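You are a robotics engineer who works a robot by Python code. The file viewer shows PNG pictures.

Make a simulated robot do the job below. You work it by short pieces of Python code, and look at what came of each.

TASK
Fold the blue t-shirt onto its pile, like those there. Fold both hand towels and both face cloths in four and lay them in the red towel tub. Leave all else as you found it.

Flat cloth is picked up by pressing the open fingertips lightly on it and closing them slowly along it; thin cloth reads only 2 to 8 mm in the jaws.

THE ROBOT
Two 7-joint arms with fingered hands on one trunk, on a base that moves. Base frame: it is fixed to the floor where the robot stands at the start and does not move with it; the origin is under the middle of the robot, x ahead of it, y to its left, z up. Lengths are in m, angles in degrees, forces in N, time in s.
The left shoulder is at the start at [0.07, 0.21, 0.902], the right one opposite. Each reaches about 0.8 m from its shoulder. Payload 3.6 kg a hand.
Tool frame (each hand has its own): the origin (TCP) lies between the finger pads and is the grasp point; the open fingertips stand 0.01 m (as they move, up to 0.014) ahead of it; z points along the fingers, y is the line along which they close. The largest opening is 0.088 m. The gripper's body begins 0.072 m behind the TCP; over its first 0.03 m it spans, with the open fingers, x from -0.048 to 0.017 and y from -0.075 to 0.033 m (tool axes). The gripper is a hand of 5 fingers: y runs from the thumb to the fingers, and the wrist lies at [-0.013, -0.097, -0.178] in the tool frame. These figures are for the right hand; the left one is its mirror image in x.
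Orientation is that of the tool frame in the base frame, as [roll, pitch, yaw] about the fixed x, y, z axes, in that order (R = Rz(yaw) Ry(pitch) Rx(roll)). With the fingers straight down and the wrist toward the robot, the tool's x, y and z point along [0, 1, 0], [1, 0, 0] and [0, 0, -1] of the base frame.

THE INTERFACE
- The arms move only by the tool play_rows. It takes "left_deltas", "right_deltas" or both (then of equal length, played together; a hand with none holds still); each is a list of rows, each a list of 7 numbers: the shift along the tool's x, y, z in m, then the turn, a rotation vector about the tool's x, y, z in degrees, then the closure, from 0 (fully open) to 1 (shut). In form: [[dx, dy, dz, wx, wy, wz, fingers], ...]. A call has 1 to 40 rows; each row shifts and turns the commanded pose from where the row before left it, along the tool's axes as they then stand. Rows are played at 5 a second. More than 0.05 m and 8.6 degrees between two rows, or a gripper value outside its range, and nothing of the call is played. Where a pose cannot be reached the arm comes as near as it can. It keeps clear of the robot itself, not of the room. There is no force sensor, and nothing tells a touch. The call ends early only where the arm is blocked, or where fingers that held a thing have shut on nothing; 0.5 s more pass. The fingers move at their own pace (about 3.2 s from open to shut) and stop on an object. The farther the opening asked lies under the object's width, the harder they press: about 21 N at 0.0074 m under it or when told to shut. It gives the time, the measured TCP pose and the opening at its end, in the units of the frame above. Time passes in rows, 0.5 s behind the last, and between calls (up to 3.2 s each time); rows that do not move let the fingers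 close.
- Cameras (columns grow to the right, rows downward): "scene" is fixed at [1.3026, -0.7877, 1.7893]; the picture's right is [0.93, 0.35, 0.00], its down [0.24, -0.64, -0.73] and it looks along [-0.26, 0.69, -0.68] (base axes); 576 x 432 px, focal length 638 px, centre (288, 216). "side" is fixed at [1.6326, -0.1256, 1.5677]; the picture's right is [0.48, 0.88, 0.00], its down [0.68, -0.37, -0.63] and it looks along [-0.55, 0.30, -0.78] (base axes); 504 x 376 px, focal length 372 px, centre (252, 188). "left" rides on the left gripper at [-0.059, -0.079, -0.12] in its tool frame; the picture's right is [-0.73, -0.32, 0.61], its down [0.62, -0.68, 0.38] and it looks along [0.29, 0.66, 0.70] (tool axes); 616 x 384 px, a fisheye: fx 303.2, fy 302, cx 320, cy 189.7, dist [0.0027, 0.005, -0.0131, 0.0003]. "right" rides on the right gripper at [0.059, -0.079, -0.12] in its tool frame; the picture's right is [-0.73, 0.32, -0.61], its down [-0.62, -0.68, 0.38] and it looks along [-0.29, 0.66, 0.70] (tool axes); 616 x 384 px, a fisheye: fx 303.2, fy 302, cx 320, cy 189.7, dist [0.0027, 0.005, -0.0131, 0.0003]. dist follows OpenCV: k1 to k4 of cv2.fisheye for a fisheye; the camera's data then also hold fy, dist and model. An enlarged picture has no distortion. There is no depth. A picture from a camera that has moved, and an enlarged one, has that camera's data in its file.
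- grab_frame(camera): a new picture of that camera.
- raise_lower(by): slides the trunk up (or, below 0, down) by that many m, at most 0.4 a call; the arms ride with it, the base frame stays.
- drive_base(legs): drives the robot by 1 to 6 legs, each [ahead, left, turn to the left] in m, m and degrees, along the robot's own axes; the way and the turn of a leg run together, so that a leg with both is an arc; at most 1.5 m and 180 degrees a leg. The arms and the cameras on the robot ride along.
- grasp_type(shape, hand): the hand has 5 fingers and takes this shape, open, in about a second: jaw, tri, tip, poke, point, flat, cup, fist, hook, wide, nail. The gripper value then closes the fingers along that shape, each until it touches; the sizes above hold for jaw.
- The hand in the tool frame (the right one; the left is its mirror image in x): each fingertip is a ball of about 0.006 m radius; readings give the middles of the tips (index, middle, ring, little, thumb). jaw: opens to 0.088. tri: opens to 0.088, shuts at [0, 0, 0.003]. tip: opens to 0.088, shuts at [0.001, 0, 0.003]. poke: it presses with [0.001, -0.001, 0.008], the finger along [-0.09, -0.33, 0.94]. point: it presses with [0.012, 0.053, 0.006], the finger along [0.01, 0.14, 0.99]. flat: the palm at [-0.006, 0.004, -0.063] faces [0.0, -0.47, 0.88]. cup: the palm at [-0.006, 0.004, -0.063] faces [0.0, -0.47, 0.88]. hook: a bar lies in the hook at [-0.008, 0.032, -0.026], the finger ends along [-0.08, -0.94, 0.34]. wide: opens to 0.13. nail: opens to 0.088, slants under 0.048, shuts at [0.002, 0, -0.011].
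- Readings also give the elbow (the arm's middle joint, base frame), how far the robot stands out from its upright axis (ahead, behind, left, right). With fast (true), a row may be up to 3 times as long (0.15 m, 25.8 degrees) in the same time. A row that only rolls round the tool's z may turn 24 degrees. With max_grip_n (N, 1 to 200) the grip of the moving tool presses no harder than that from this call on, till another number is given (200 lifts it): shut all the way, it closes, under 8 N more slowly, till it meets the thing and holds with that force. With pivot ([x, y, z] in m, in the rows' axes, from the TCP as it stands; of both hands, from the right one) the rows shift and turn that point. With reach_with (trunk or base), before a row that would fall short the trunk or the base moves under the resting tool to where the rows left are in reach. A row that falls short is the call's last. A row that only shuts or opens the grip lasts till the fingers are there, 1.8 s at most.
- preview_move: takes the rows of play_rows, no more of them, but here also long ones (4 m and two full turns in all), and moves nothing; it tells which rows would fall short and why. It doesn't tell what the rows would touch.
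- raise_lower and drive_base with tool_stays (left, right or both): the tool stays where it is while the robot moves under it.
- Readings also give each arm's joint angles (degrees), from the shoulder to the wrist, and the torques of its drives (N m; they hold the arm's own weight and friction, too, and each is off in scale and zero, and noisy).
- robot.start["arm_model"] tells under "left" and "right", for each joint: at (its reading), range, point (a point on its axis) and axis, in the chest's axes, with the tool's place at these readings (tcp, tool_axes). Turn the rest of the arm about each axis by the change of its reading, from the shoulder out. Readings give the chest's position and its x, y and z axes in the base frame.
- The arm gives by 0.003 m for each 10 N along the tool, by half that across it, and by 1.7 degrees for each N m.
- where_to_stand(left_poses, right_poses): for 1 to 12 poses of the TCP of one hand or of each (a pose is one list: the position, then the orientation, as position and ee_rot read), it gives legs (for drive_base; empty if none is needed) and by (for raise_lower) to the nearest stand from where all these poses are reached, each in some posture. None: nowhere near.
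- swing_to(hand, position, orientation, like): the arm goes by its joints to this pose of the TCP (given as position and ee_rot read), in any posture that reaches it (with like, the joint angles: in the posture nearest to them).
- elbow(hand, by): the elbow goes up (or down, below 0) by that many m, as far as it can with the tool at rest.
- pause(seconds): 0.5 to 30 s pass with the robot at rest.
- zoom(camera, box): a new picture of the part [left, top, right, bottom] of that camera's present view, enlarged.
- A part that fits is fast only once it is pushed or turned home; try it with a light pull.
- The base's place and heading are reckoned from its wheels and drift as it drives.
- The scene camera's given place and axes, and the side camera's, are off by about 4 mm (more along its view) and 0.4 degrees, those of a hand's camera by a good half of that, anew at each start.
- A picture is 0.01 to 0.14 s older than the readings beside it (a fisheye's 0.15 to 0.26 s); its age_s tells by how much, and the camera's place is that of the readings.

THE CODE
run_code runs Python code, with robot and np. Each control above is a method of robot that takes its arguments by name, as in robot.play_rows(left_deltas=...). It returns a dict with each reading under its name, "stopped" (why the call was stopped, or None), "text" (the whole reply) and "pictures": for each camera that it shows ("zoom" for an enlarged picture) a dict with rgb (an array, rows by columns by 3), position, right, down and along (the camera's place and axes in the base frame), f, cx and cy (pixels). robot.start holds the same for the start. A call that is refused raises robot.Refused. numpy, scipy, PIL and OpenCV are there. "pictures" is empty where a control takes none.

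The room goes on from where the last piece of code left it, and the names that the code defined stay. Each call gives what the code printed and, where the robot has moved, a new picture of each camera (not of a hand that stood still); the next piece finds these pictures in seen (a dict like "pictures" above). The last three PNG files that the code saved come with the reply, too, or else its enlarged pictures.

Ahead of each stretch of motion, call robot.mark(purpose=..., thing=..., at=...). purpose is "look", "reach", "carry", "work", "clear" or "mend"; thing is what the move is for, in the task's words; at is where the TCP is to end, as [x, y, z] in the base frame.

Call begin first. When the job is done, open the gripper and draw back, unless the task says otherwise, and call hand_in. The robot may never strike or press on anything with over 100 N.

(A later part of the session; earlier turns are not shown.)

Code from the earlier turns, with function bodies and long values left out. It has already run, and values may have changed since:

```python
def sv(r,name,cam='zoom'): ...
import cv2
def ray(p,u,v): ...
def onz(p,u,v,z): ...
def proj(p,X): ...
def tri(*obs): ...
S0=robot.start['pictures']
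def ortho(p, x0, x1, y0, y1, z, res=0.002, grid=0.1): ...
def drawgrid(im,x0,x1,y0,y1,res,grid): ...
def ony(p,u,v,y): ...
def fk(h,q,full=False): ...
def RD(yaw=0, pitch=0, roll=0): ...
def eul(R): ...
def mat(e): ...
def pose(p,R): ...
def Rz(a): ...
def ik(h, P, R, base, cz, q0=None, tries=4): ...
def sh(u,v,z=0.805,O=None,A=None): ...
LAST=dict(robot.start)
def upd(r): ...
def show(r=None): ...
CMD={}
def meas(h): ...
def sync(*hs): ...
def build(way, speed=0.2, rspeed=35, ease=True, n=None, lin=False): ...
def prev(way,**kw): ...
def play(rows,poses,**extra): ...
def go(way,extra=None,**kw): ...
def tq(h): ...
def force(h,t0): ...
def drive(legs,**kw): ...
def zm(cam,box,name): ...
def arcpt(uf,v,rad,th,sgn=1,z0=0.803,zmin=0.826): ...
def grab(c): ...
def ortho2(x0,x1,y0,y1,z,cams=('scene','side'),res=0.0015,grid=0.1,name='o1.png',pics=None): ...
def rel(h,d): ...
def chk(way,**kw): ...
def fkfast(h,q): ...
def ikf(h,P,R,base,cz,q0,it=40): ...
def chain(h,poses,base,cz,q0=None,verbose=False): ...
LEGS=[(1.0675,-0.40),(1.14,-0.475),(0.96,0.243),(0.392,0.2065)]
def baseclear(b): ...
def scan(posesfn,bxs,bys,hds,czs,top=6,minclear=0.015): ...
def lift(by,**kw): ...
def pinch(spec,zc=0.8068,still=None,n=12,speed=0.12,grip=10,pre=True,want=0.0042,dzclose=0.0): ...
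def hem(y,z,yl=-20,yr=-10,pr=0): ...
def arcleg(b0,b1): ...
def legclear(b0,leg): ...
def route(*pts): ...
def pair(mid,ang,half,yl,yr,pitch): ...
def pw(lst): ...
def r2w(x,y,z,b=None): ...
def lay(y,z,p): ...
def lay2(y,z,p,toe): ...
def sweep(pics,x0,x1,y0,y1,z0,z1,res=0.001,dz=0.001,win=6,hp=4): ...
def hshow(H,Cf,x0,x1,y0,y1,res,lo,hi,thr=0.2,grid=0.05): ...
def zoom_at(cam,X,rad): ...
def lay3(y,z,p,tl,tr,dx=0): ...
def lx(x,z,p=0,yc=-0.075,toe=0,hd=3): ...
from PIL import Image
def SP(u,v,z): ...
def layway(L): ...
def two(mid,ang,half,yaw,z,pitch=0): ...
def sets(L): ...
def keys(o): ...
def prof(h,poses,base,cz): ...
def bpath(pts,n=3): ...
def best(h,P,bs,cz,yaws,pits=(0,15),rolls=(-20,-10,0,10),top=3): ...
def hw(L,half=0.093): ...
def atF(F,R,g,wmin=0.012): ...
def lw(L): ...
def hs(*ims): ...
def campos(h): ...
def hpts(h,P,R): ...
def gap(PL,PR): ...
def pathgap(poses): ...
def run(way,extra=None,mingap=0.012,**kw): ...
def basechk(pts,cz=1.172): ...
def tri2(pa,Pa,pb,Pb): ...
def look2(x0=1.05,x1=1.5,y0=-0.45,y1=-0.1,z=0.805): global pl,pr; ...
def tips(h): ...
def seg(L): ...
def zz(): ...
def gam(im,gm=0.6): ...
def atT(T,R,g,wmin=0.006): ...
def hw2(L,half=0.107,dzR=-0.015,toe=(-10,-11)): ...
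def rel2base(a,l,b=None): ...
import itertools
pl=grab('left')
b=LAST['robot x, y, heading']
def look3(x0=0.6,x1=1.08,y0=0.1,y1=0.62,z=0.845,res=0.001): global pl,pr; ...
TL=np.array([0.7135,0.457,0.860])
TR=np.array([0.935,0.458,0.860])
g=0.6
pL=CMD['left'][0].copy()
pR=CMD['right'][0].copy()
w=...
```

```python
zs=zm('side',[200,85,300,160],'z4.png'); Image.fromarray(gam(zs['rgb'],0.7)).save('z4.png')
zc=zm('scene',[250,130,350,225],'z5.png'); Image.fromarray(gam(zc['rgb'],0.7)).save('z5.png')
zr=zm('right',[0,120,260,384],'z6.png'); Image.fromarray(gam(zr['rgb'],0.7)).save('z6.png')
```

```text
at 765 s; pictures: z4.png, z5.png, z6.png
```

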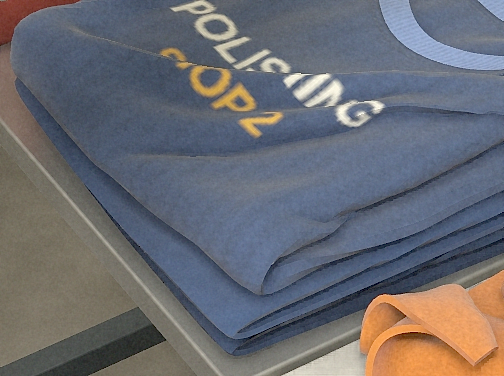

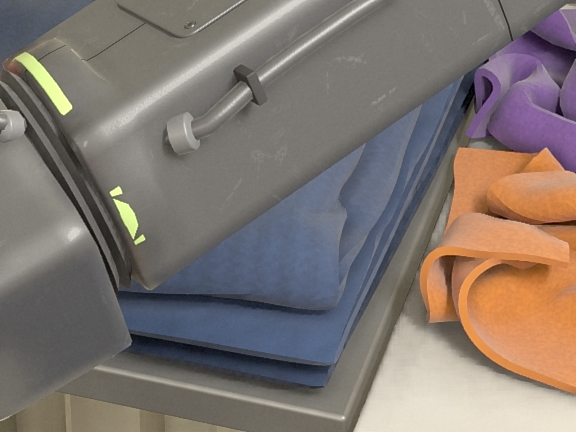

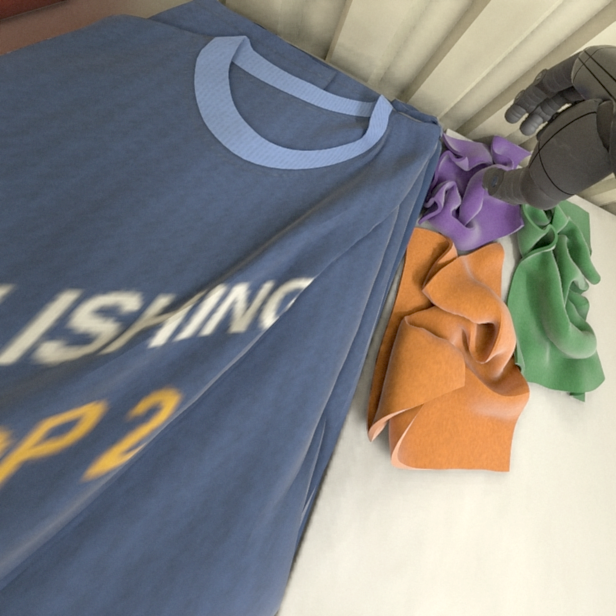

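```python
robot.mark(purpose='work',thing='blue t-shirt',at=[0.942,0.245,0.857])
R=RD(75,0); c=np.array([0.922,0.262])
w={'right':[(np.r_[c+[0.005,0.03],0.92],R,None),(np.r_[c,0.875],R,None)]}
run(w,speed=0.18)
T0={h:tq(h) for h in ('left','right')}
go({'right':[(np.r_[c,0.8555],R,None)]},n=3)
print(force('right',T0['right']),tips('right'))
zs=zm('side',[200,85,300,160],'z4.png'); Image.fromarray(gam(zs['rgb'],0.7)).save('z4.png')
```

```text
t 767.0 err mm {'right': [-0.9, -0.4, 0.8]} w 0.0335 0.0331
t 768.2 err mm {'right': [-1.3, -0.9, 2.8]} w 0.0335 0.0335
[ 0.6 -1.5  7.7] [[0.9214 0.2834 0.8547]
 [0.9359 0.28   0.8556]
 [0.9486 0.2781 0.8581]
 [0.9625 0.2761 0.8681]
 [0.9143 0.2379 0.8565]]
at 768 s; pictures: scene, right, side, z4.png
```

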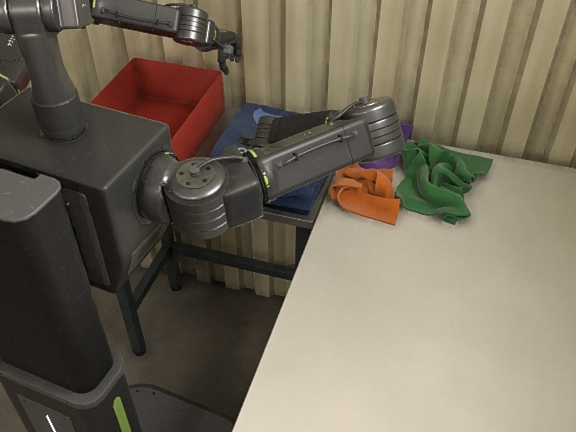

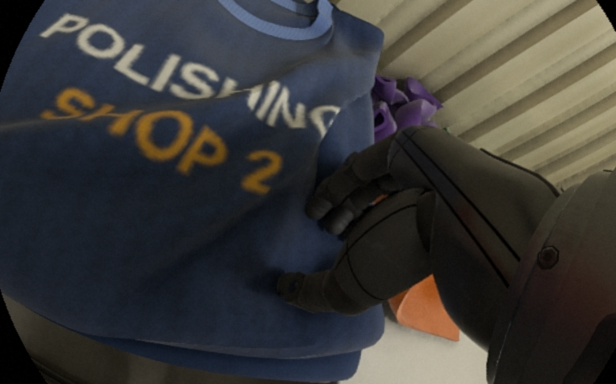

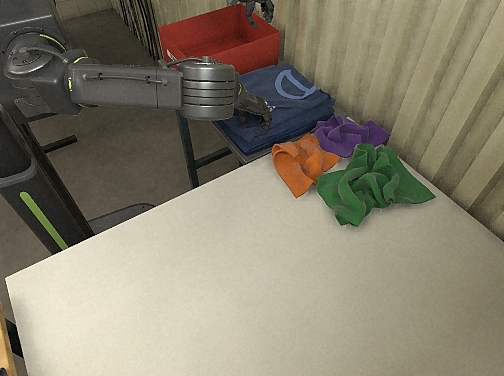

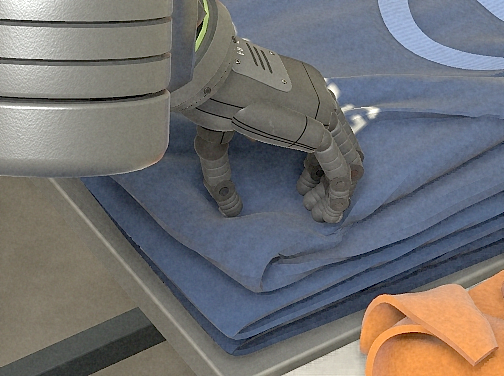

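```python
c2=c+0.022*np.array([0.72,-0.69])
go({'right':[(np.r_[c+0.002*np.array([0.72,-0.69]),0.857],R,None),(np.r_[c2,0.857],R,None)]},n=6,lin=True)
print(force('right',T0['right']))
zs=zm('side',[200,85,300,160],'z4.png'); Image.fromarray(gam(zs['rgb'],0.7)).save('z4.png')
look3()
```

```text
t 773.8 err mm {'right': [-1.3, -0.2, 1.9]} w 0.0335 0.0347
[-1.1  1.1  4.7]
at 775 s; pictures: scene, right, side, z4.png, o2.png, o1.png
```

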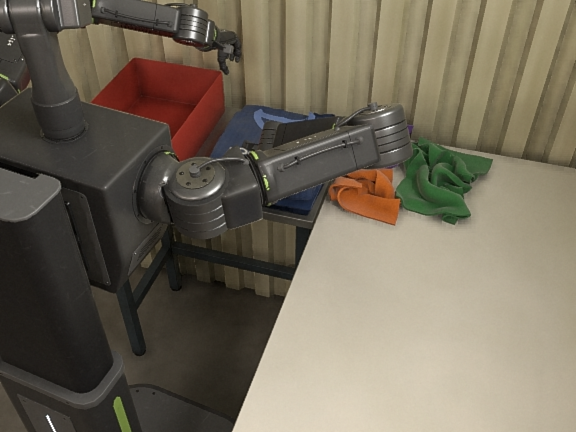

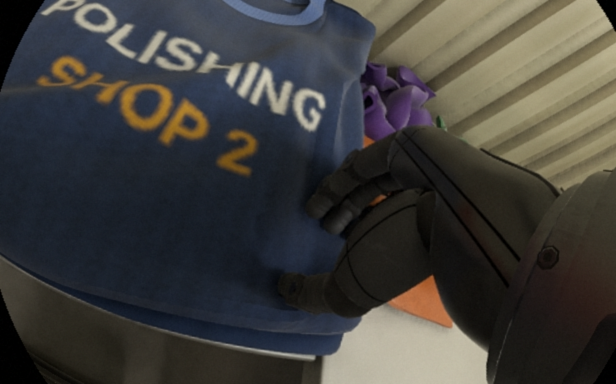

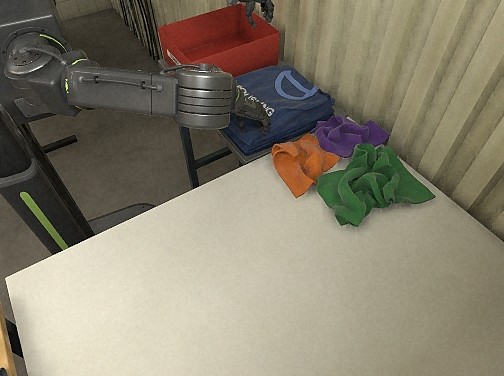

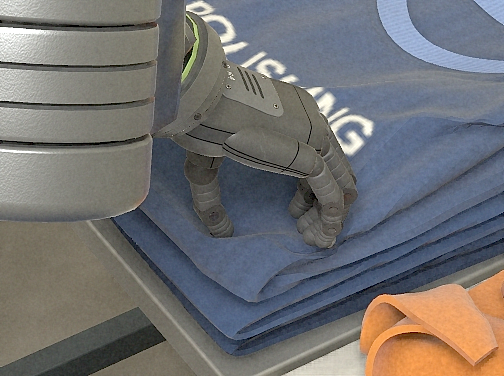

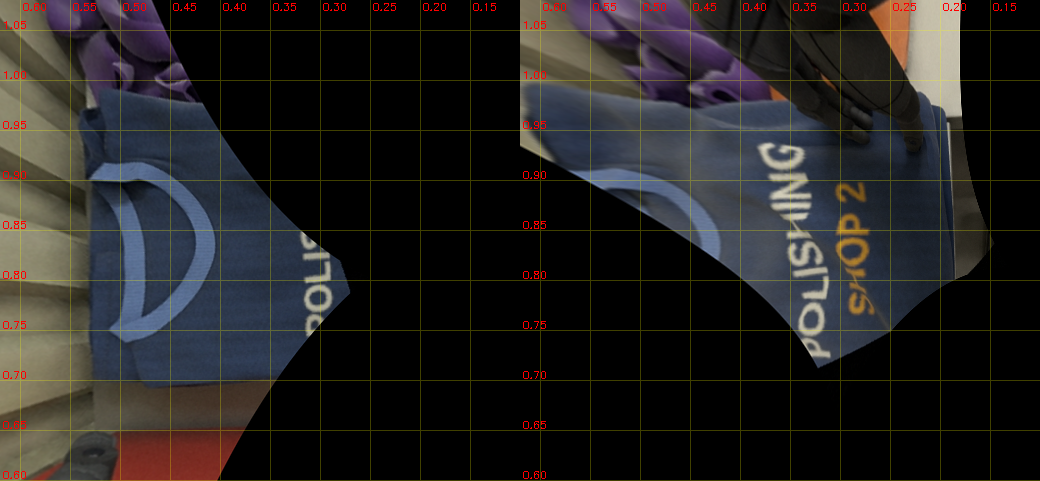

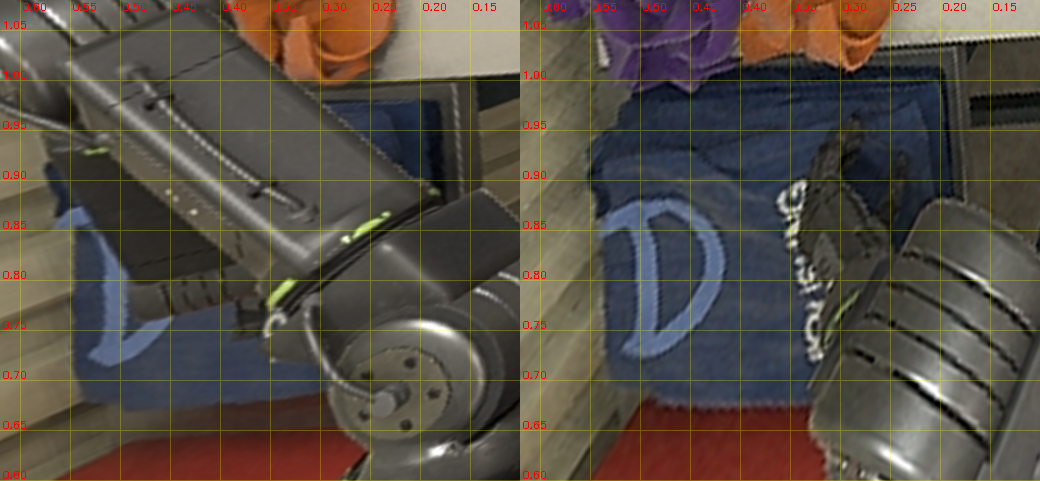

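```python
robot.mark(purpose='clear',thing='blue t-shirt',at=[1.03,0.24,1.02])
pL=CMD['left'][0].copy()
w={'right':[(np.r_[c2,0.90],R,None),((0.99,0.24,0.99),RD(70,0),0.5),((1.04,0.23,1.02),RD(62,0),0.4)],
   'left':[(pL+[0,-0.02,0.01],None,None),(pL+[-0.02,-0.12,0.03],RD(85,5),0.5),((0.68,0.22,1.06),RD(80,0),0.4)]}
print([prof(h,[(p,R_ if R_ is not None else CMD[h][1]) for p,R_,_ in w[h]],b,1.172) for h in w])
run(w,speed=0.2)
pr=grab('right')
a=ortho(pr,0.92,1.40,0.18,0.62,0.825,res=0.0007,grid=0.05); Image.fromarray(a).save('o2.png')
zs=zm('side',[260,100,445,235],'z4.png'); zc=zm('scene',[320,110,500,240],'z5.png')
```

```text
[[16, 13, 9], [24, 21, 18]]
t 778.0 err mm {'right': [-1.0, -0.9, 0.3], 'left': [0.0, -0.5, 0.1]} w 0.0526 0.0546
at 778 s; pictures: scene, right, left, side, o2.png, z4.png, z5.png
```

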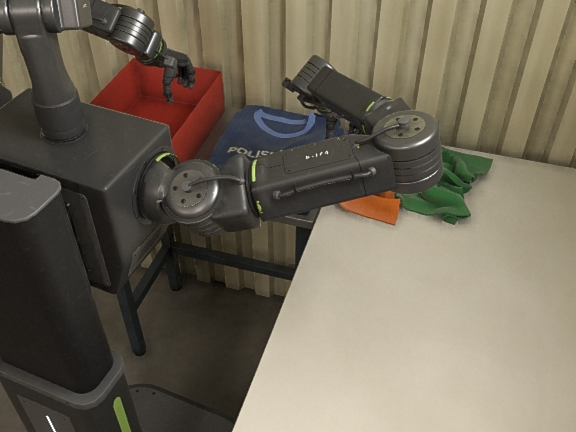

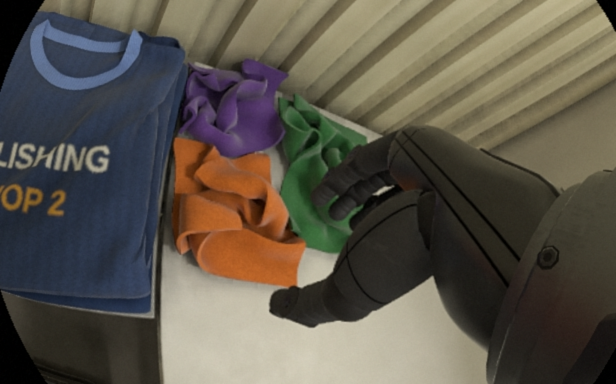

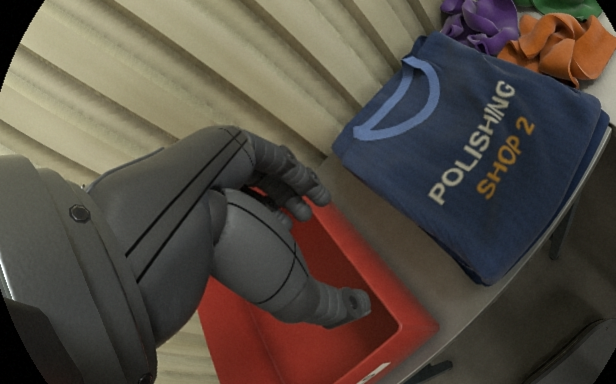

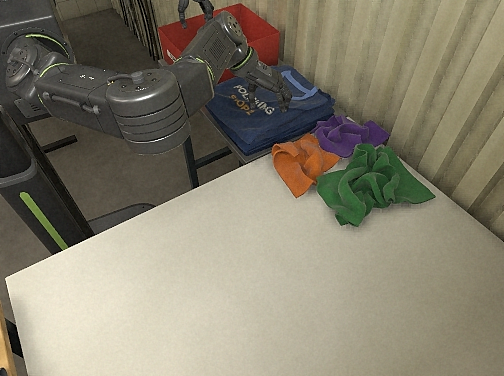

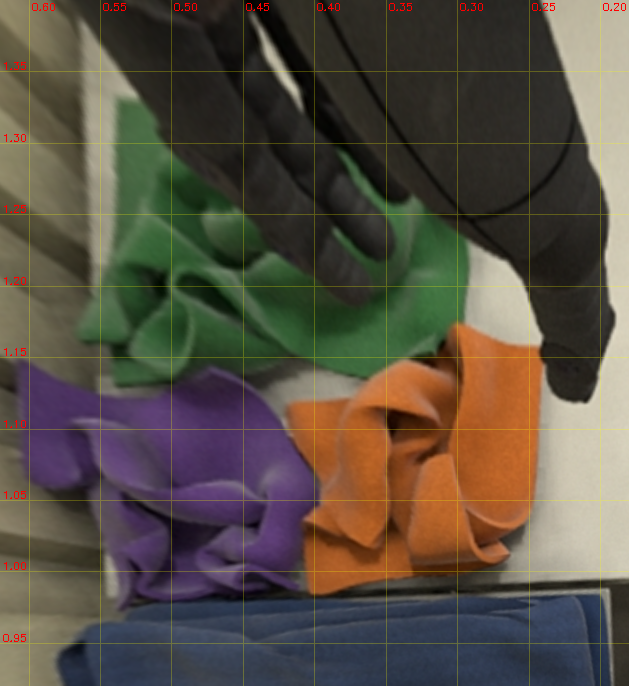

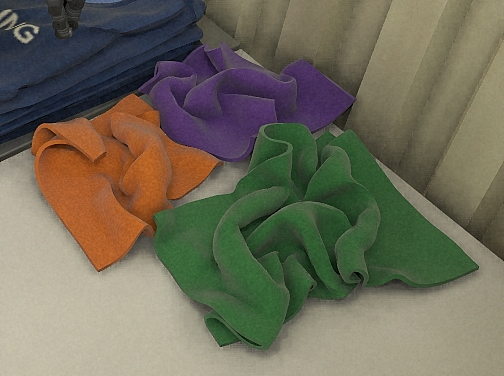

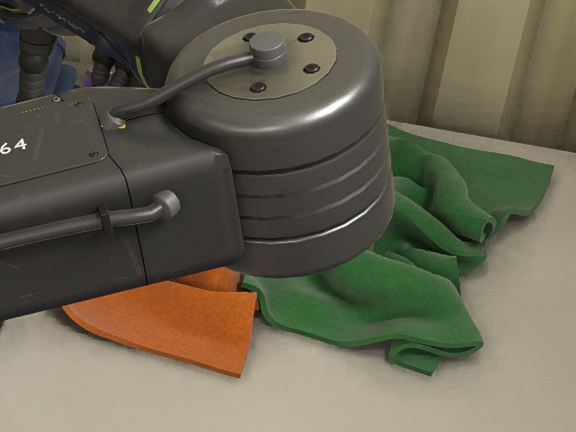

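```python
zo=zm('right',[160,120,330,300],'z1.png'); zo2=zm('side',[265,125,345,205],'z2.png'); zo3=zm('left',[480,0,616,110],'z3.png')
for n_ in ('z1.png','z2.png','z3.png'):
    im=np.array(Image.open(n_).convert('RGB')); Image.fromarray(gam(im,0.8)).save(n_)
```

```text
at 778 s; pictures: z1.png, z2.png, z3.png
```

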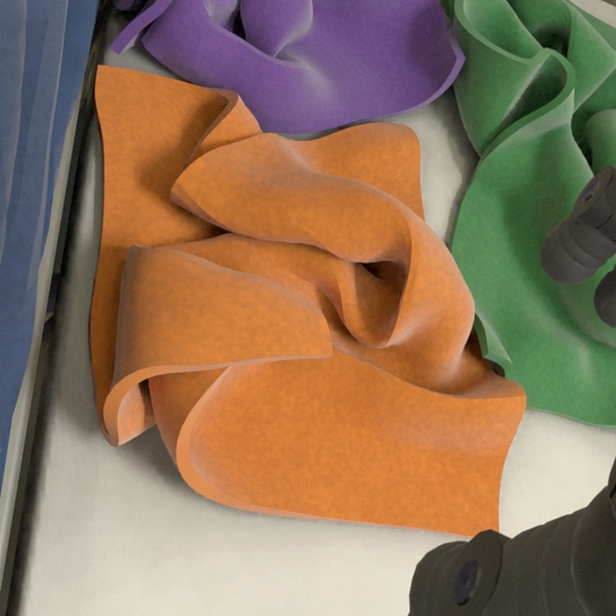

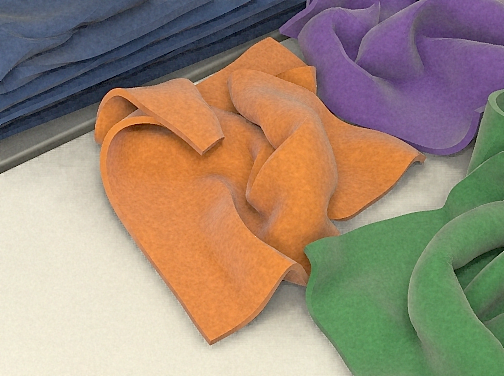

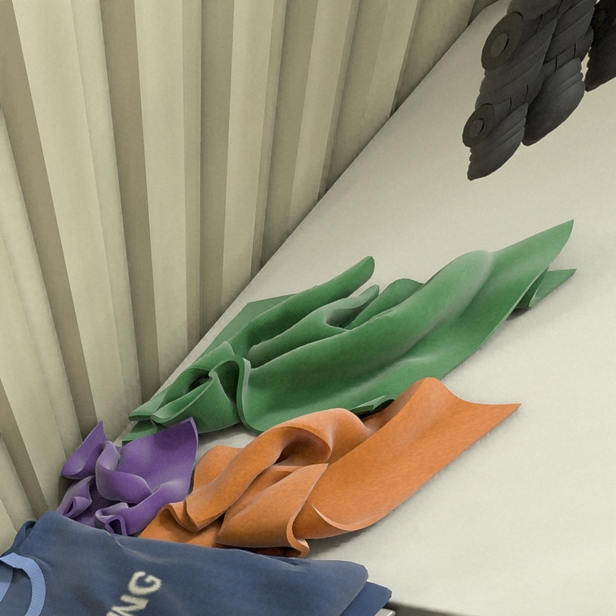

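```python
zg=zm('side',[310,135,445,235],'z1.png'); zg2=zm('scene',[390,130,500,230],'z2.png'); zg3=zm('right',[265,80,385,260],'z3.png')
for n_ in ('z1.png','z2.png','z3.png'):
    im=np.array(Image.open(n_).convert('RGB')); im=cv2.resize(gam(im,0.75),None,fx=1.6,fy=1.6,interpolation=cv2.INTER_CUBIC); Image.fromarray(im).save(n_)
print(S0.keys() if hasattr(S0,'keys') else type(S0))
```

```text
dict_keys(['scene', 'right', 'left', 'side'])
at 778 s; pictures: z1.png, z2.png, z3.png
```

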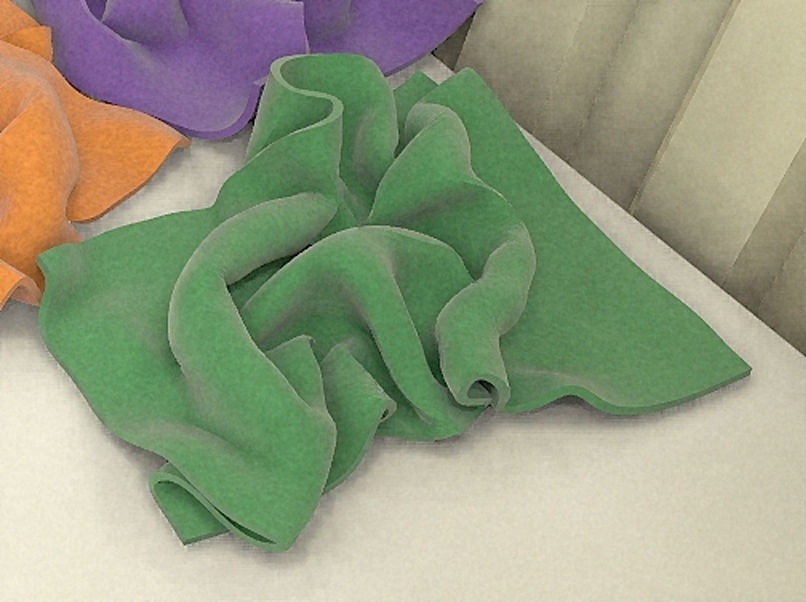

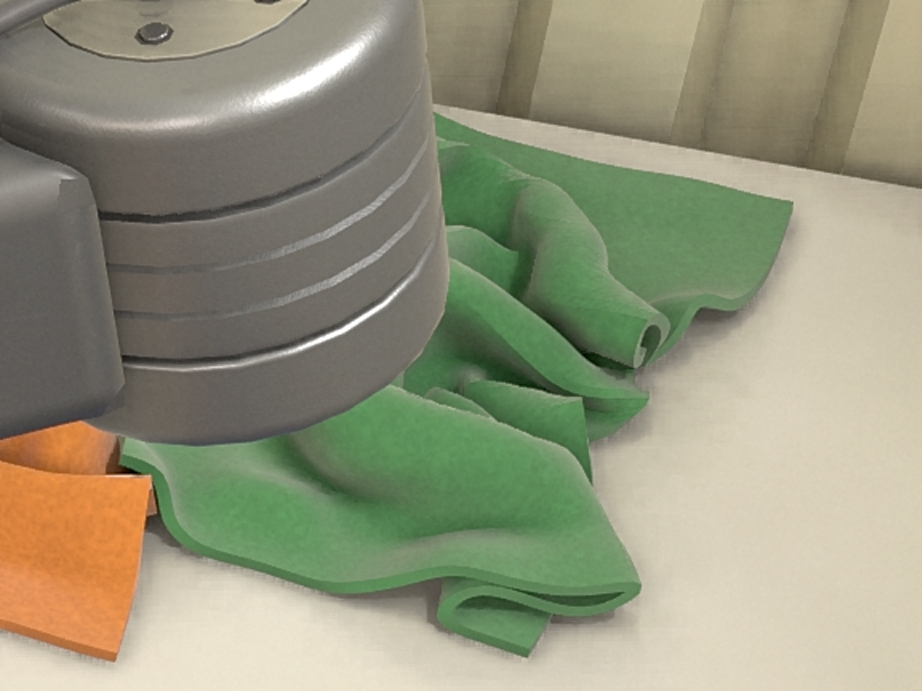

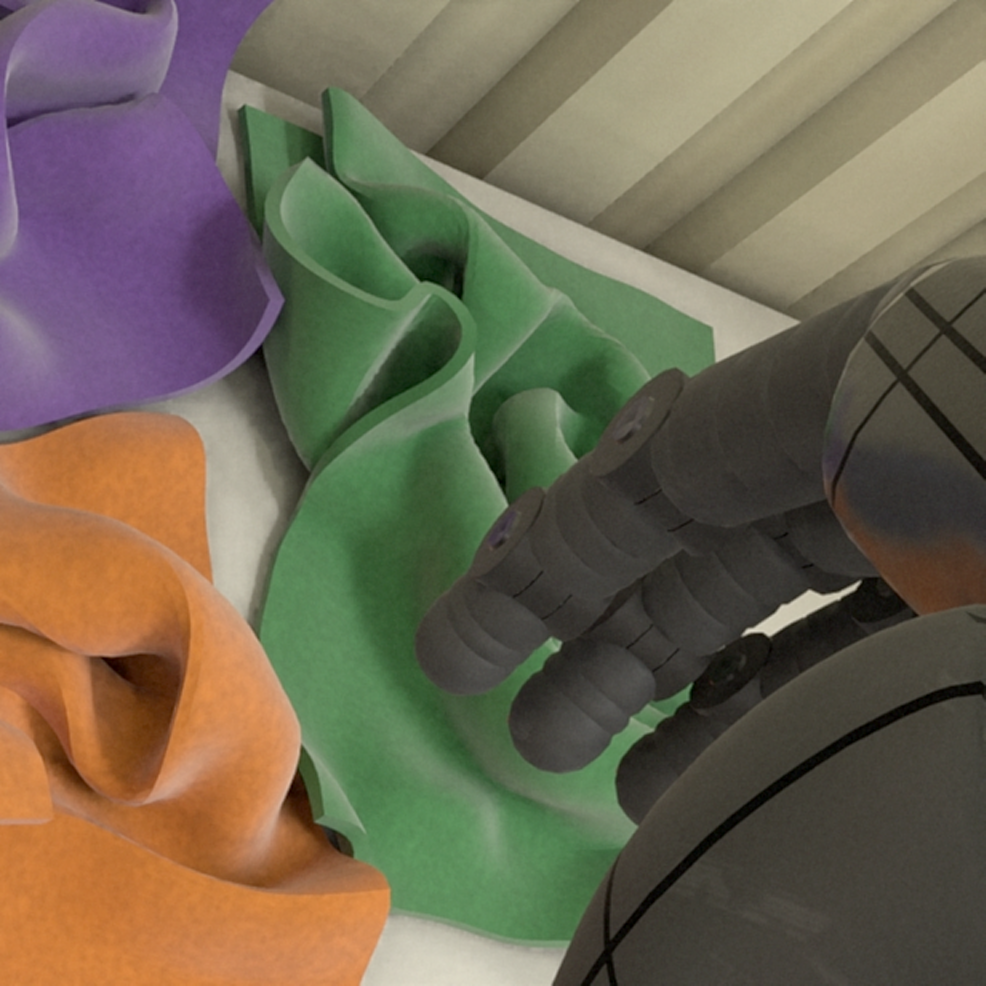

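```python
def tz(*obs): 
    X,e=tri(*obs); return np.round(X,4),e
k=1.6
print('G1',tz((zg,751/k,371/k),(zg2,793/k,202/k)))
print('G4',tz((zg,185/k,543/k),(zg2,530/k,655/k)))
print('apex',tz((zg,287/k,547/k),(zg2,640/k,588/k)))
print('bend',tz((zg,152/k,485/k),(zg2,440/k,608/k)))
print('G3',tz((zg,38/k,262/k),(zg2,122/k,455/k)))
print('G1 by right cam',onz(zg3,713/k,327/k,0.805),' side',onz(zg,751/k,371/k,0.805),'scene',onz(zg2,793/k,202/k,0.805))
print('G2 by right cam',onz(zg3,245/k,105/k,0.805),' side',onz(zg,420/k,70/k,0.805))
print('G4 side',onz(zg,185/k,541/k,0.805),'scene',onz(zg2,530/k,651/k,0.805))
print(LEGS)
res=[]
for bx,by,hd in itertools.product([0.84,0.88,0.92],[-0.14,-0.1,-0.06,-0.03],[0,10,20,30,40,50]):
    c=baseclear(np.array([bx,by,hd]))
    if c<0.02: continue
    m=[prof('left',[((1.32,0.51,0.81),RD(yw,0))],[bx,by,hd],cz)[0] for cz in (1.08,1.172) for yw in (15,35)]
    res.append((max(m),bx,by,hd,round(c,3),m))
res.sort(key=lambda r:-r[0])
for r in res[:12]: print(r)
```

```text
G1 (array([1.3356, 0.5907, 0.7961]), [0.005, 0.005])
G4 (array([1.2882, 0.3156, 0.7965]), [0.0049, 0.0049])
apex (array([1.3166, 0.3418, 0.8126]), [0.0052, 0.0052])
bend (array([1.2581, 0.3208, 0.8005]), [0.0069, 0.0069])
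G3 (array([1.1443, 0.3395, 0.8171]), [0.0062, 0.0062])
G1 by right cam [1.3573 0.5612 0.805 ]  side [1.3431 0.577  0.805 ] scene [1.3326 0.5853 0.805 ]
G2 by right cam [1.1426 0.563  0.805 ]  side [1.1307 0.5756 0.805 ]
G4 side [1.2956 0.3074 0.805 ] scene [1.2848 0.3137 0.805 ]
[(1.0675, -0.4), (1.14, -0.475), (0.96, 0.243), (0.392, 0.2065)]
(44, 0.84, -0.1, 10, np.float64(0.029), [44, 37, 40, 43])
(44, 0.92, -0.1, 20, np.float64(0.021), [44, 36, 44, 43])
(43, 0.88, -0.1, 10, np.float64(0.036), [43, 37, 43, 43])
(43, 0.92, -0.1, 10, np.float64(0.033), [43, 36, 42, 42])
(42, 0.84, -0.1, 0, np.float64(0.023), [42, 38, 42, 42])
(40, 0.88, -0.14, 20, np.float64(0.02), [38, 40, 26, 35])
(33, 0.84, -0.14, 20, np.float64(0.034), [23, 33, 0, 18])
(32, 0.88, -0.14, 30, np.float64(0.031), [22, 32, -6, 17])
(11, 0.84, -0.14, 30, np.float64(0.04), [-3, 11, -17, -10])
(4, 0.88, -0.14, 40, np.float64(0.032), [-7, 4, -21, -13])
(-17, 0.84, -0.14, 40, np.float64(0.049), [-24, -17, -38, -32])
(-21, 0.88, -0.14, 50, np.float64(0.023), [-28, -21, -42, -36])
at 778 s; pictures: none, as the robot has not moved
```

```python
robot.mark(purpose='reach',thing='green hand towel',at=[1.285,0.285,0.812])
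R=RD(78,15)
w={'right':[((1.17,0.22,0.98),RD(70,8),0.75),((1.283,0.262,0.87),R,1.0)]}
print([prof(h,[(p,R_) for p,R_,_ in w[h]]+[((1.285,0.29,0.81),R),((1.33,0.08,0.81),RD(65,15))],b,1.172) for h in w])
run(w,speed=0.2,extra={'max_grip_n':10})
pr=grab('right')
a=ortho(pr,1.18,1.40,0.22,0.42,0.805,res=0.0003,grid=0.02); Image.fromarray(a).save('o2.png')
zr=zm('right',[200,120,400,320],'z1.png')
```

```text
[[25, 35, 33, -6]]
t 781.1 err mm {'right': [-0.3, -1.4, 0.5]} w 0.0526 0.0
at 781 s; pictures: scene, right, side, o2.png, z1.png
```

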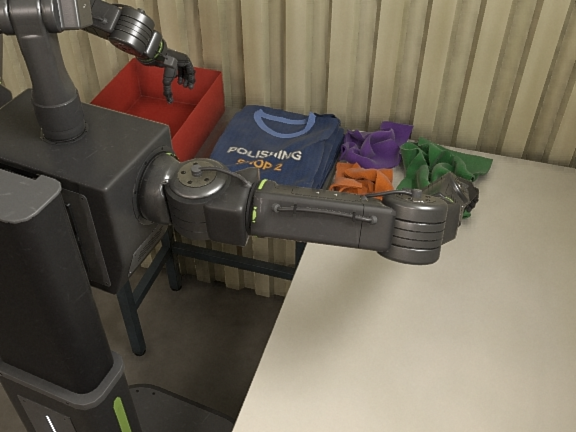

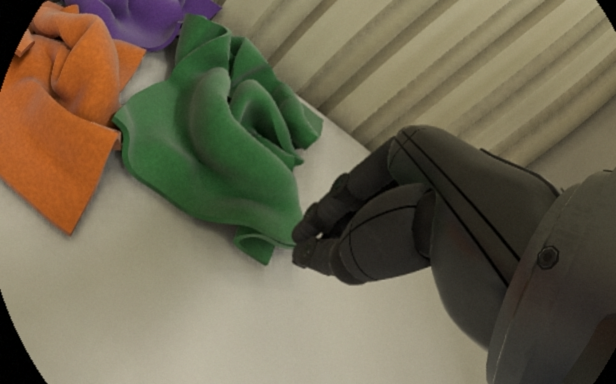

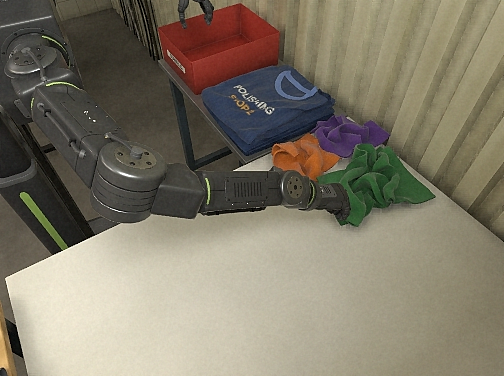

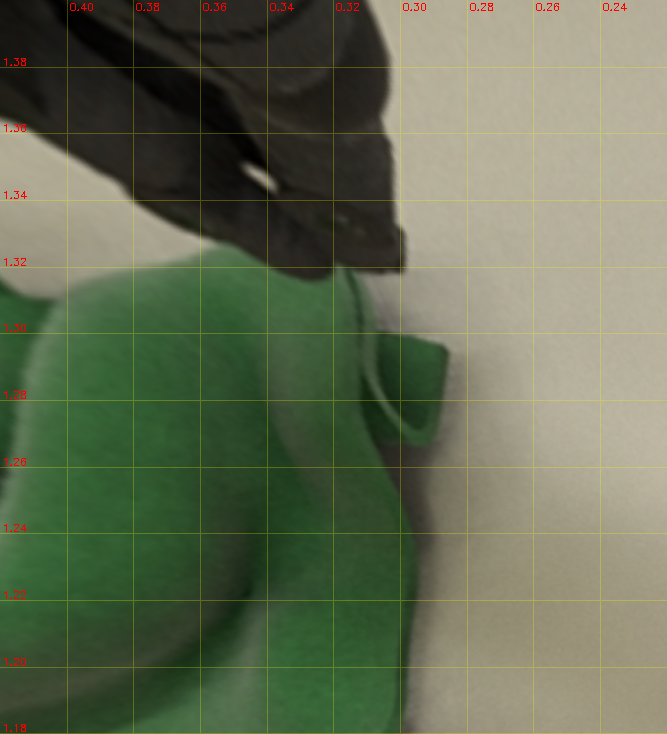

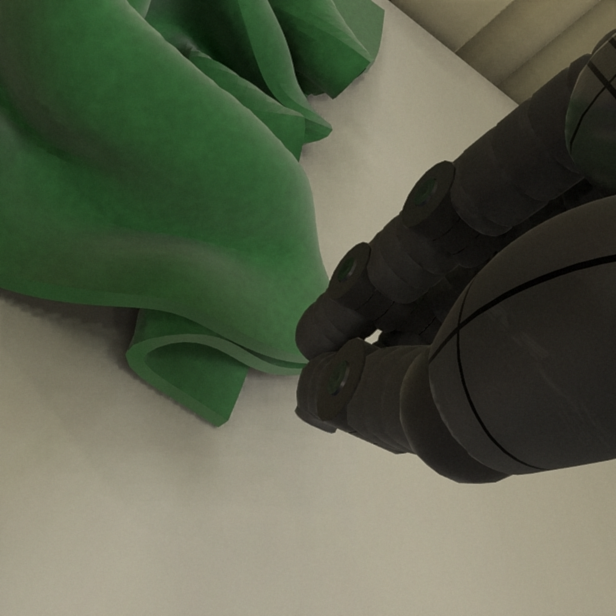

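```python
R=RD(76,10)
idx=np.array([0.005,0.006,0.003])
def atI(I,R): return np.array(I)-R@idx
I0=np.array([1.2885,0.2945,0.0])
go({'right':[(atI(I0+[0,-0.006,0.835],R),R,None),(atI(I0+[0,-0.001,0.818],R),R,None)]},speed=0.12)
T0={h:tq(h) for h in ('left','right')}
go({'right':[(atI(I0+[0,0.001,0.8065],R),R,None)]},n=3,ease=False)
print(force('right',T0['right']),tips('right'))
zr=zm('right',[230,170,370,310],'z1.png'); Image.fromarray(gam(zr['rgb'],0.6)).save('z1.png')
```

```text
t 782.8 err mm {'right': [0.0, -0.9, 0.2]} w 0.0526 0.0
t 784.0 err mm {'right': [-0.2, -0.5, 3.0]} w 0.0526 0.0
[-0.9 -3.4  9.2] [[1.287  0.2911 0.8092]
 [1.3004 0.2861 0.8087]
 [1.3138 0.281  0.8115]
 [1.3258 0.2775 0.8217]
 [1.2926 0.2872 0.8097]]
at 784 s; pictures: scene, right, side, z1.png
```

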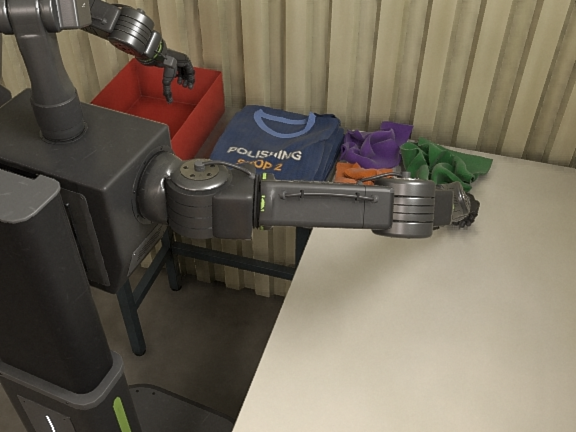

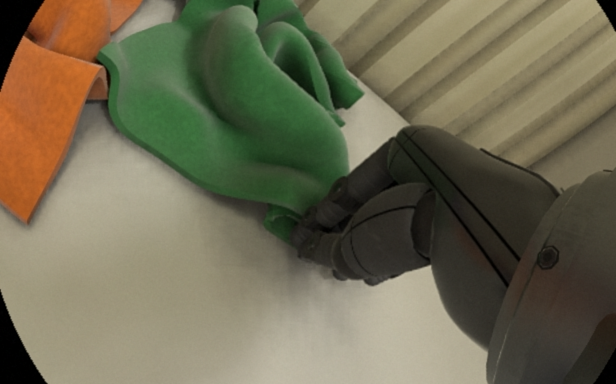

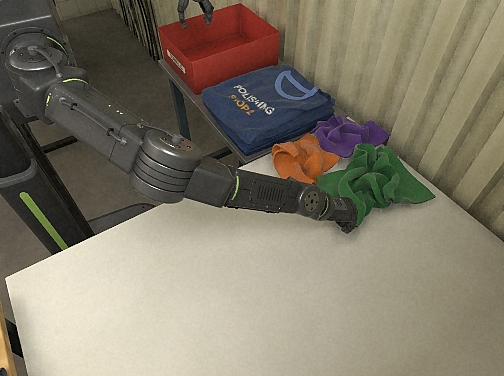

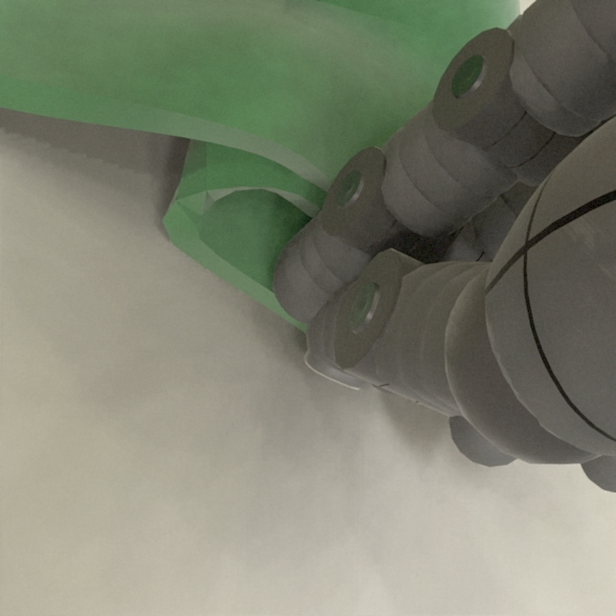

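```python
robot.mark(purpose='work',thing='green hand towel',at=[1.32,0.13,0.808])
R2=RD(62,6)
w={'right':[(atI([1.298,0.25,0.806],RD(73,9)),RD(73,9),None),(atI([1.318,0.135,0.806],R2),R2,None)]}
print(prof('right',[(p,R_) for p,R_,_ in w['right']],b,1.172))
run(w,speed=0.09)
print(force('right',T0['right']),tips('right'))
zr=zm('right',[230,170,370,310],'z1.png'); Image.fromarray(gam(zr['rgb'],0.6)).save('z1.png')
ortho2(1.0,1.5,0.0,0.65,0.81,res=0.0011,grid=0.05)
```

```text
[35, 13]
t 786.8 err mm {'right': [-1.1, 0.9, 2.8]} w 0.0526 0.0
[ 5.2 15.3 -1.5] [[1.3147 0.1324 0.8088]
 [1.3275 0.1254 0.807 ]
 [1.3383 0.1162 0.8113]
 [1.3495 0.1105 0.8214]
 [1.3193 0.1278 0.8109]]
at 787 s; pictures: scene, right, side, z1.png, o1.png
```

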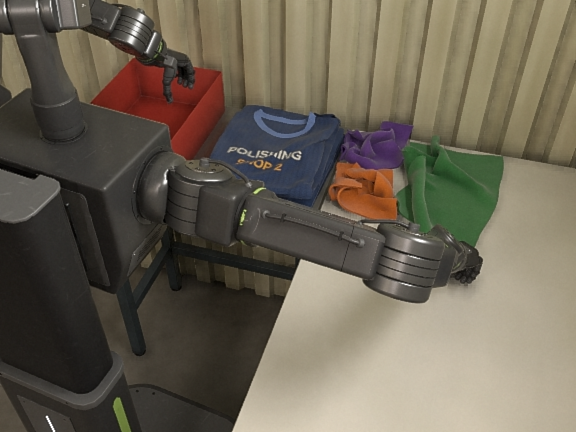

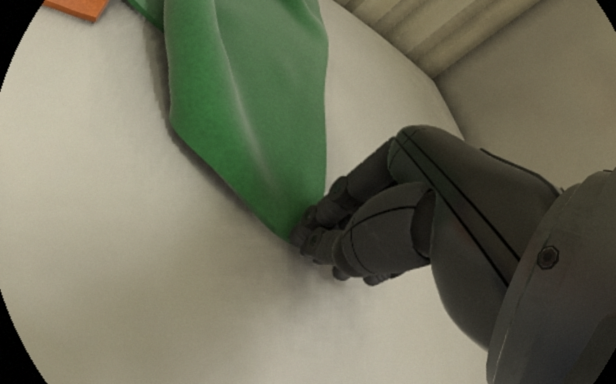

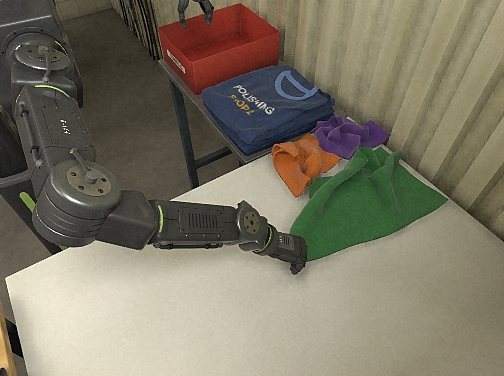

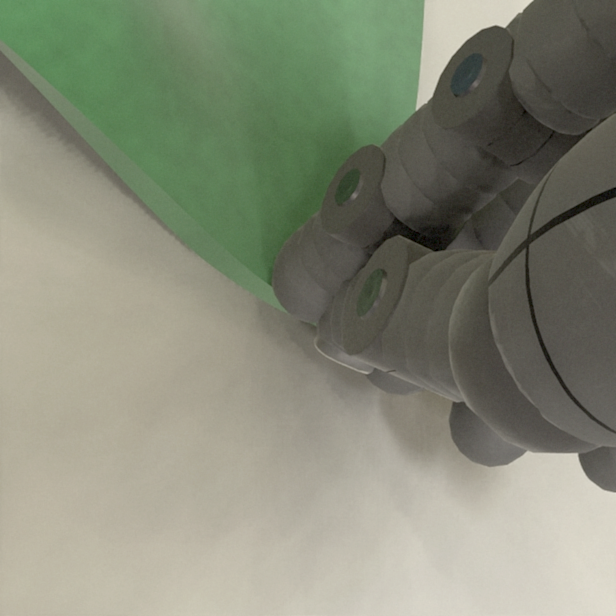

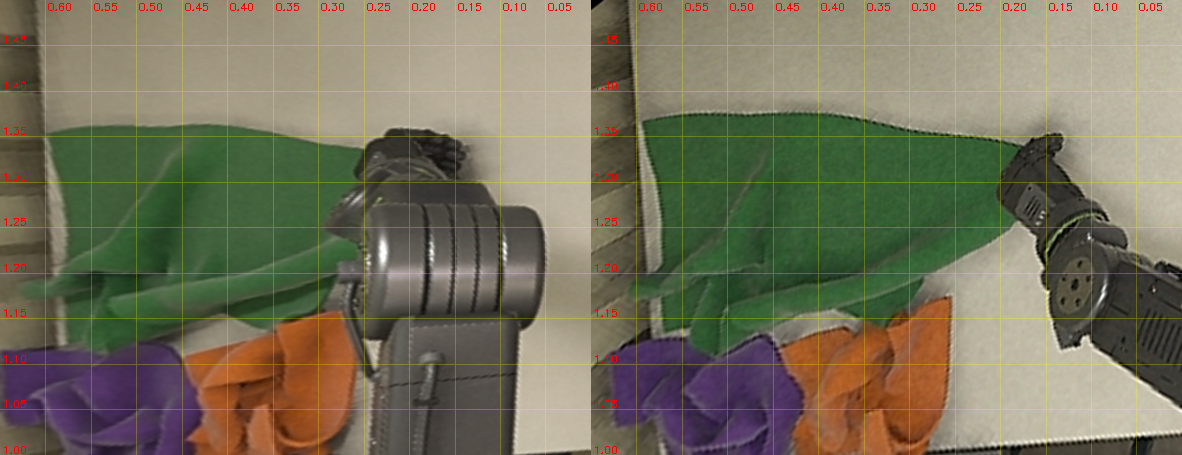

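```python
for yw,pt in [(50,6),(45,3),(40,0),(35,0)]:
    Rq=RD(yw,pt); print(yw,pt,prof('right',[(atI([1.325,0.08,0.806],RD((62+yw)/2,(6+pt)/2)),RD((62+yw)/2,(6+pt)/2)),(atI([1.335,0.03,0.806],Rq),Rq)],b,1.172))
```

```text
50 6 [8, 10]
45 3 [10, 10]
40 0 [13, 14]
35 0 [12, 14]
at 787 s; pictures: none, as the robot has not moved
```

```python
robot.mark(purpose='work',thing='green hand towel',at=[1.335,0.03,0.808])
R3=RD(47,5)
w={'right':[(atI([1.338,0.035,0.806],R3),R3,None)]}
run(w,speed=0.1)
robot.mark(purpose='clear',thing='green hand towel',at=[1.25,0.0,0.97])
p=CMD['right'][0].copy()
run({'right':[(p+[0,0,0.03],None,None),((1.22,0.03,0.97),RD(62,0),0.6)]},speed=0.2)
ortho2(1.0,1.5,-0.05,0.65,0.81,res=0.0011,grid=0.05)
```

```text
t 789.0 err mm {'right': [-1.9, 0.9, 2.7]} w 0.0526 0.0
t 791.5 err mm {'right': [-0.3, -1.1, -0.1]} w 0.0526 0.032
at 792 s; pictures: scene, right, side, o1.png
```

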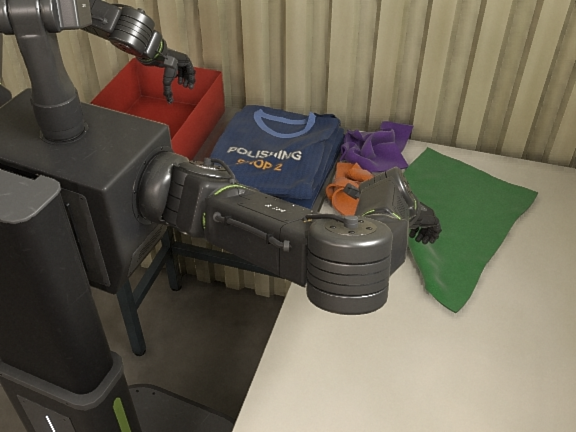

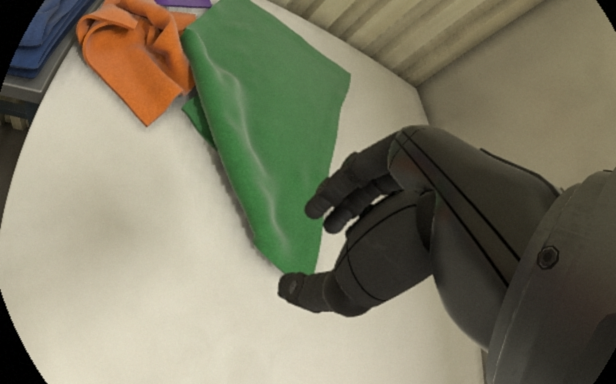

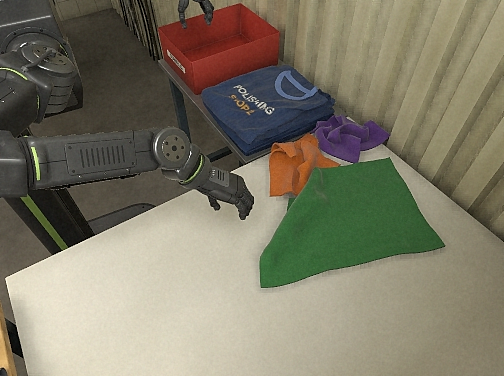

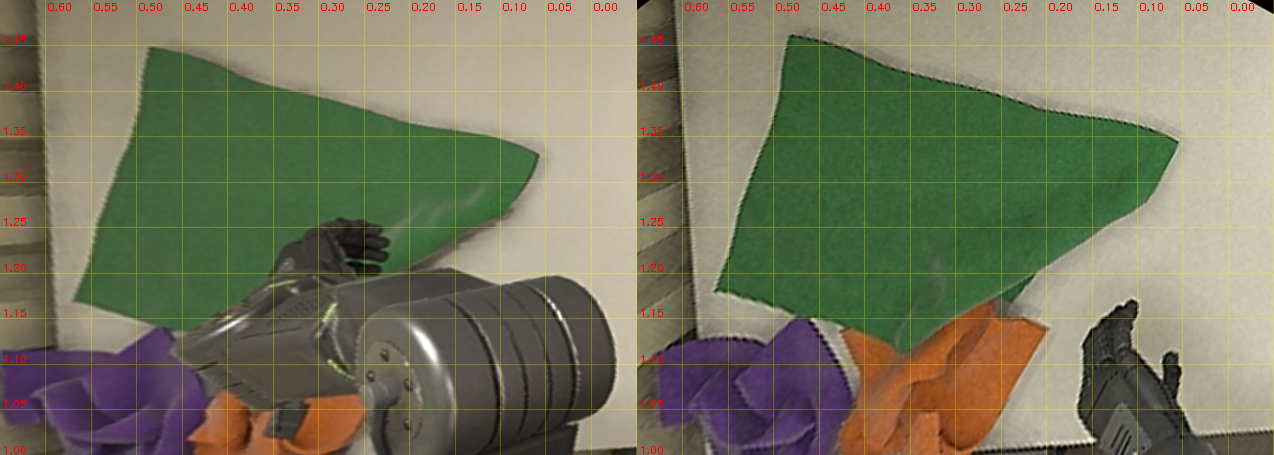

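```python
for mid in ([0.75,-0.15,50],[0.76,-0.14,45],[0.78,-0.13,35]):
    print(mid); route(mid,[0.88,-0.10,10])
print('direct'); route([0.88,-0.10,10])
B=[0.88,-0.10,10]
print(prof('left',[((1.445,0.44,0.81),RD(-5,0))],B,1.172),prof('right',[((1.34,0.065,0.81),RD(-15,0)),((1.34,0.065,0.81),RD(-5,0))],B,1.172))
def lr(mid,ang,half,z,pt=0,toe=0):
    T=two(mid,ang,half,0,z); return {'left':(T['left'][0],RD(ang+toe,pt)),'right':(T['right'][0],RD(ang-toe,pt))}
for y0,ang in [(-0.05,10),(-0.12,10),(-0.05,15)]:
    e=np.array([np.cos(np.radians(ang)),np.sin(np.radians(ang))]); m0=np.array([1.30,y0])
    L=[lr(m0,ang,0.2,1.13,5),lr(m0,ang,0.2,1.07,0),lr(m0+0.22*e,ang,0.2,0.87,0),lr(m0+0.02*e,ang,0.2,0.82,0)]
    print(y0,ang,[prof(h,[l[h] for l in L],B,1.172) for h in ('left','right')],prof('left',[(np.r_[m0+0.075*e,0.81],RD(ang-90,0))],B,1.172),prof('right',[(np.r_[m0+0.075*e,0.81],RD(ang+90,0))],B,1.172))
```

```text
[0.75, -0.15, 50]
leg [  0.103   0.008 -35.6  ] clear 0.073
leg [  0.14   -0.022 -40.   ] clear 0.01
[0.76, -0.14, 45]
leg [  0.117   0.007 -40.6  ] clear 0.074
leg [  0.127  -0.02  -35.   ] clear 0.011
[0.78, -0.13, 35]
leg [  0.137   0.005 -50.6  ] clear 0.068
leg [  0.105  -0.011 -25.   ] clear 0.014
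direct
leg [  0.234  -0.023 -75.6  ] clear 0.011
[18] [8, 11]
-0.05 10 [[7, 5, 34, 16], [7, 6, 36, 7]] [40] [-146]
-0.12 10 [[7, 6, 30, 10], [1, 4, 38, 9]] [35] [-161]
-0.05 15 [[3, 2, 30, 11], [10, 10, 37, 10]] [43] [-163]
at 792 s; pictures: none, as the robot has not moved
```

```python
_bc=baseclear
OFF=np.array([-0.011,0.021,0])
def baseclear(b): return _bc(np.array(b,float)+OFF)
for B_ in ([0.88,-0.10,10],[0.88,-0.11,8],[0.88,-0.12,10],[0.86,-0.11,10],[0.86,-0.12,10],[0.88,-0.11,4],[0.90,-0.11,6]):
    print(B_,round(baseclear(B_),3))
b=LAST['robot x, y, heading']
res=[]
for B_ in ([0.88,-0.115,8],[0.87,-0.12,10]):
  for mx,my,mh in itertools.product([0.70,0.74,0.78],[-0.18,-0.15,-0.12],[10,20,30,45]):
    l1=arcleg(b,[mx,my,mh]); l2=arcleg([mx,my,mh],B_)
    res.append((min(legclear(b,l1),legclear([mx,my,mh],l2)),B_,mx,my,mh))
res.sort(key=lambda r:-r[0])
for r in res[:8]: print(r)
```

```text
[0.88, -0.1, 10] 0.013
[0.88, -0.11, 8] 0.028
[0.88, -0.12, 10] 0.033
[0.86, -0.11, 10] 0.02
[0.86, -0.12, 10] 0.03
[0.88, -0.11, 4] 0.036
[0.9, -0.11, 6] 0.035
(0.033, [0.88, -0.115, 8], 0.7, -0.18, 10)
(0.033, [0.88, -0.115, 8], 0.7, -0.15, 10)
(0.033, [0.88, -0.115, 8], 0.74, -0.18, 10)
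(0.033, [0.88, -0.115, 8], 0.74, -0.18, 20)
(0.033, [0.88, -0.115, 8], 0.74, -0.15, 10)
(0.033, [0.88, -0.115, 8], 0.78, -0.18, 20)
(0.033, [0.88, -0.115, 8], 0.78, -0.15, 10)
(0.031, [0.88, -0.115, 8], 0.7, -0.18, 20)
at 792 s; pictures: none, as the robot has not moved
```

```python
robot.mark(purpose='reach',thing='green hand towel',at=[1.33,0.02,1.06])
drive(route([0.76,-0.165,20],[0.88,-0.115,8]))
show()
def lookT(x0=1.05,x1=1.55,y0=-0.1,y1=0.6,z=0.805,res=0.0012,cams=('left','right'),fixed=True):
    global pl,pr
    pl=grab('left'); pr=grab('right'); P={'left':pl,'right':pr}
    Image.fromarray(np.hstack([ortho(P[c],x0,x1,y0,y1,z,res=res,grid=0.05) for c in cams])).save('o2.png')
    if fixed: ortho2(x0,x1,y0,y1,z,res=res,grid=0.05)
lookT()
```

```text
leg [  0.096   0.017 -65.6  ] clear 0.066
leg [  0.129   0.02  -12.   ] clear 0.03
drive -> [0.879, -0.1142, 6.7] t 796.4 stopped None w 0.0526 0.0324
left [1.326, 0.005, 1.0608] [179.8, 0.1, 91.2] w 0.0526 q [123.6, 36.0, -112.2, 126.1, 72.6, -68.9, 88.9] elb [1.127, 0.283, 1.308]
right [1.2427, -0.5605, 0.9704] [179.8, -0.1, 72.8] w 0.0324 q [54.5, 125.3, -75.0, 134.8, -119.8, 38.9, -123.0] elb [0.883, -0.598, 1.267]
base [0.879, -0.1142, 6.7] chest [0.8781, -0.1196, 1.1709] t 796.4 stopped None
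at 796 s; pictures: scene, right, left, side, o2.png, o1.png
```

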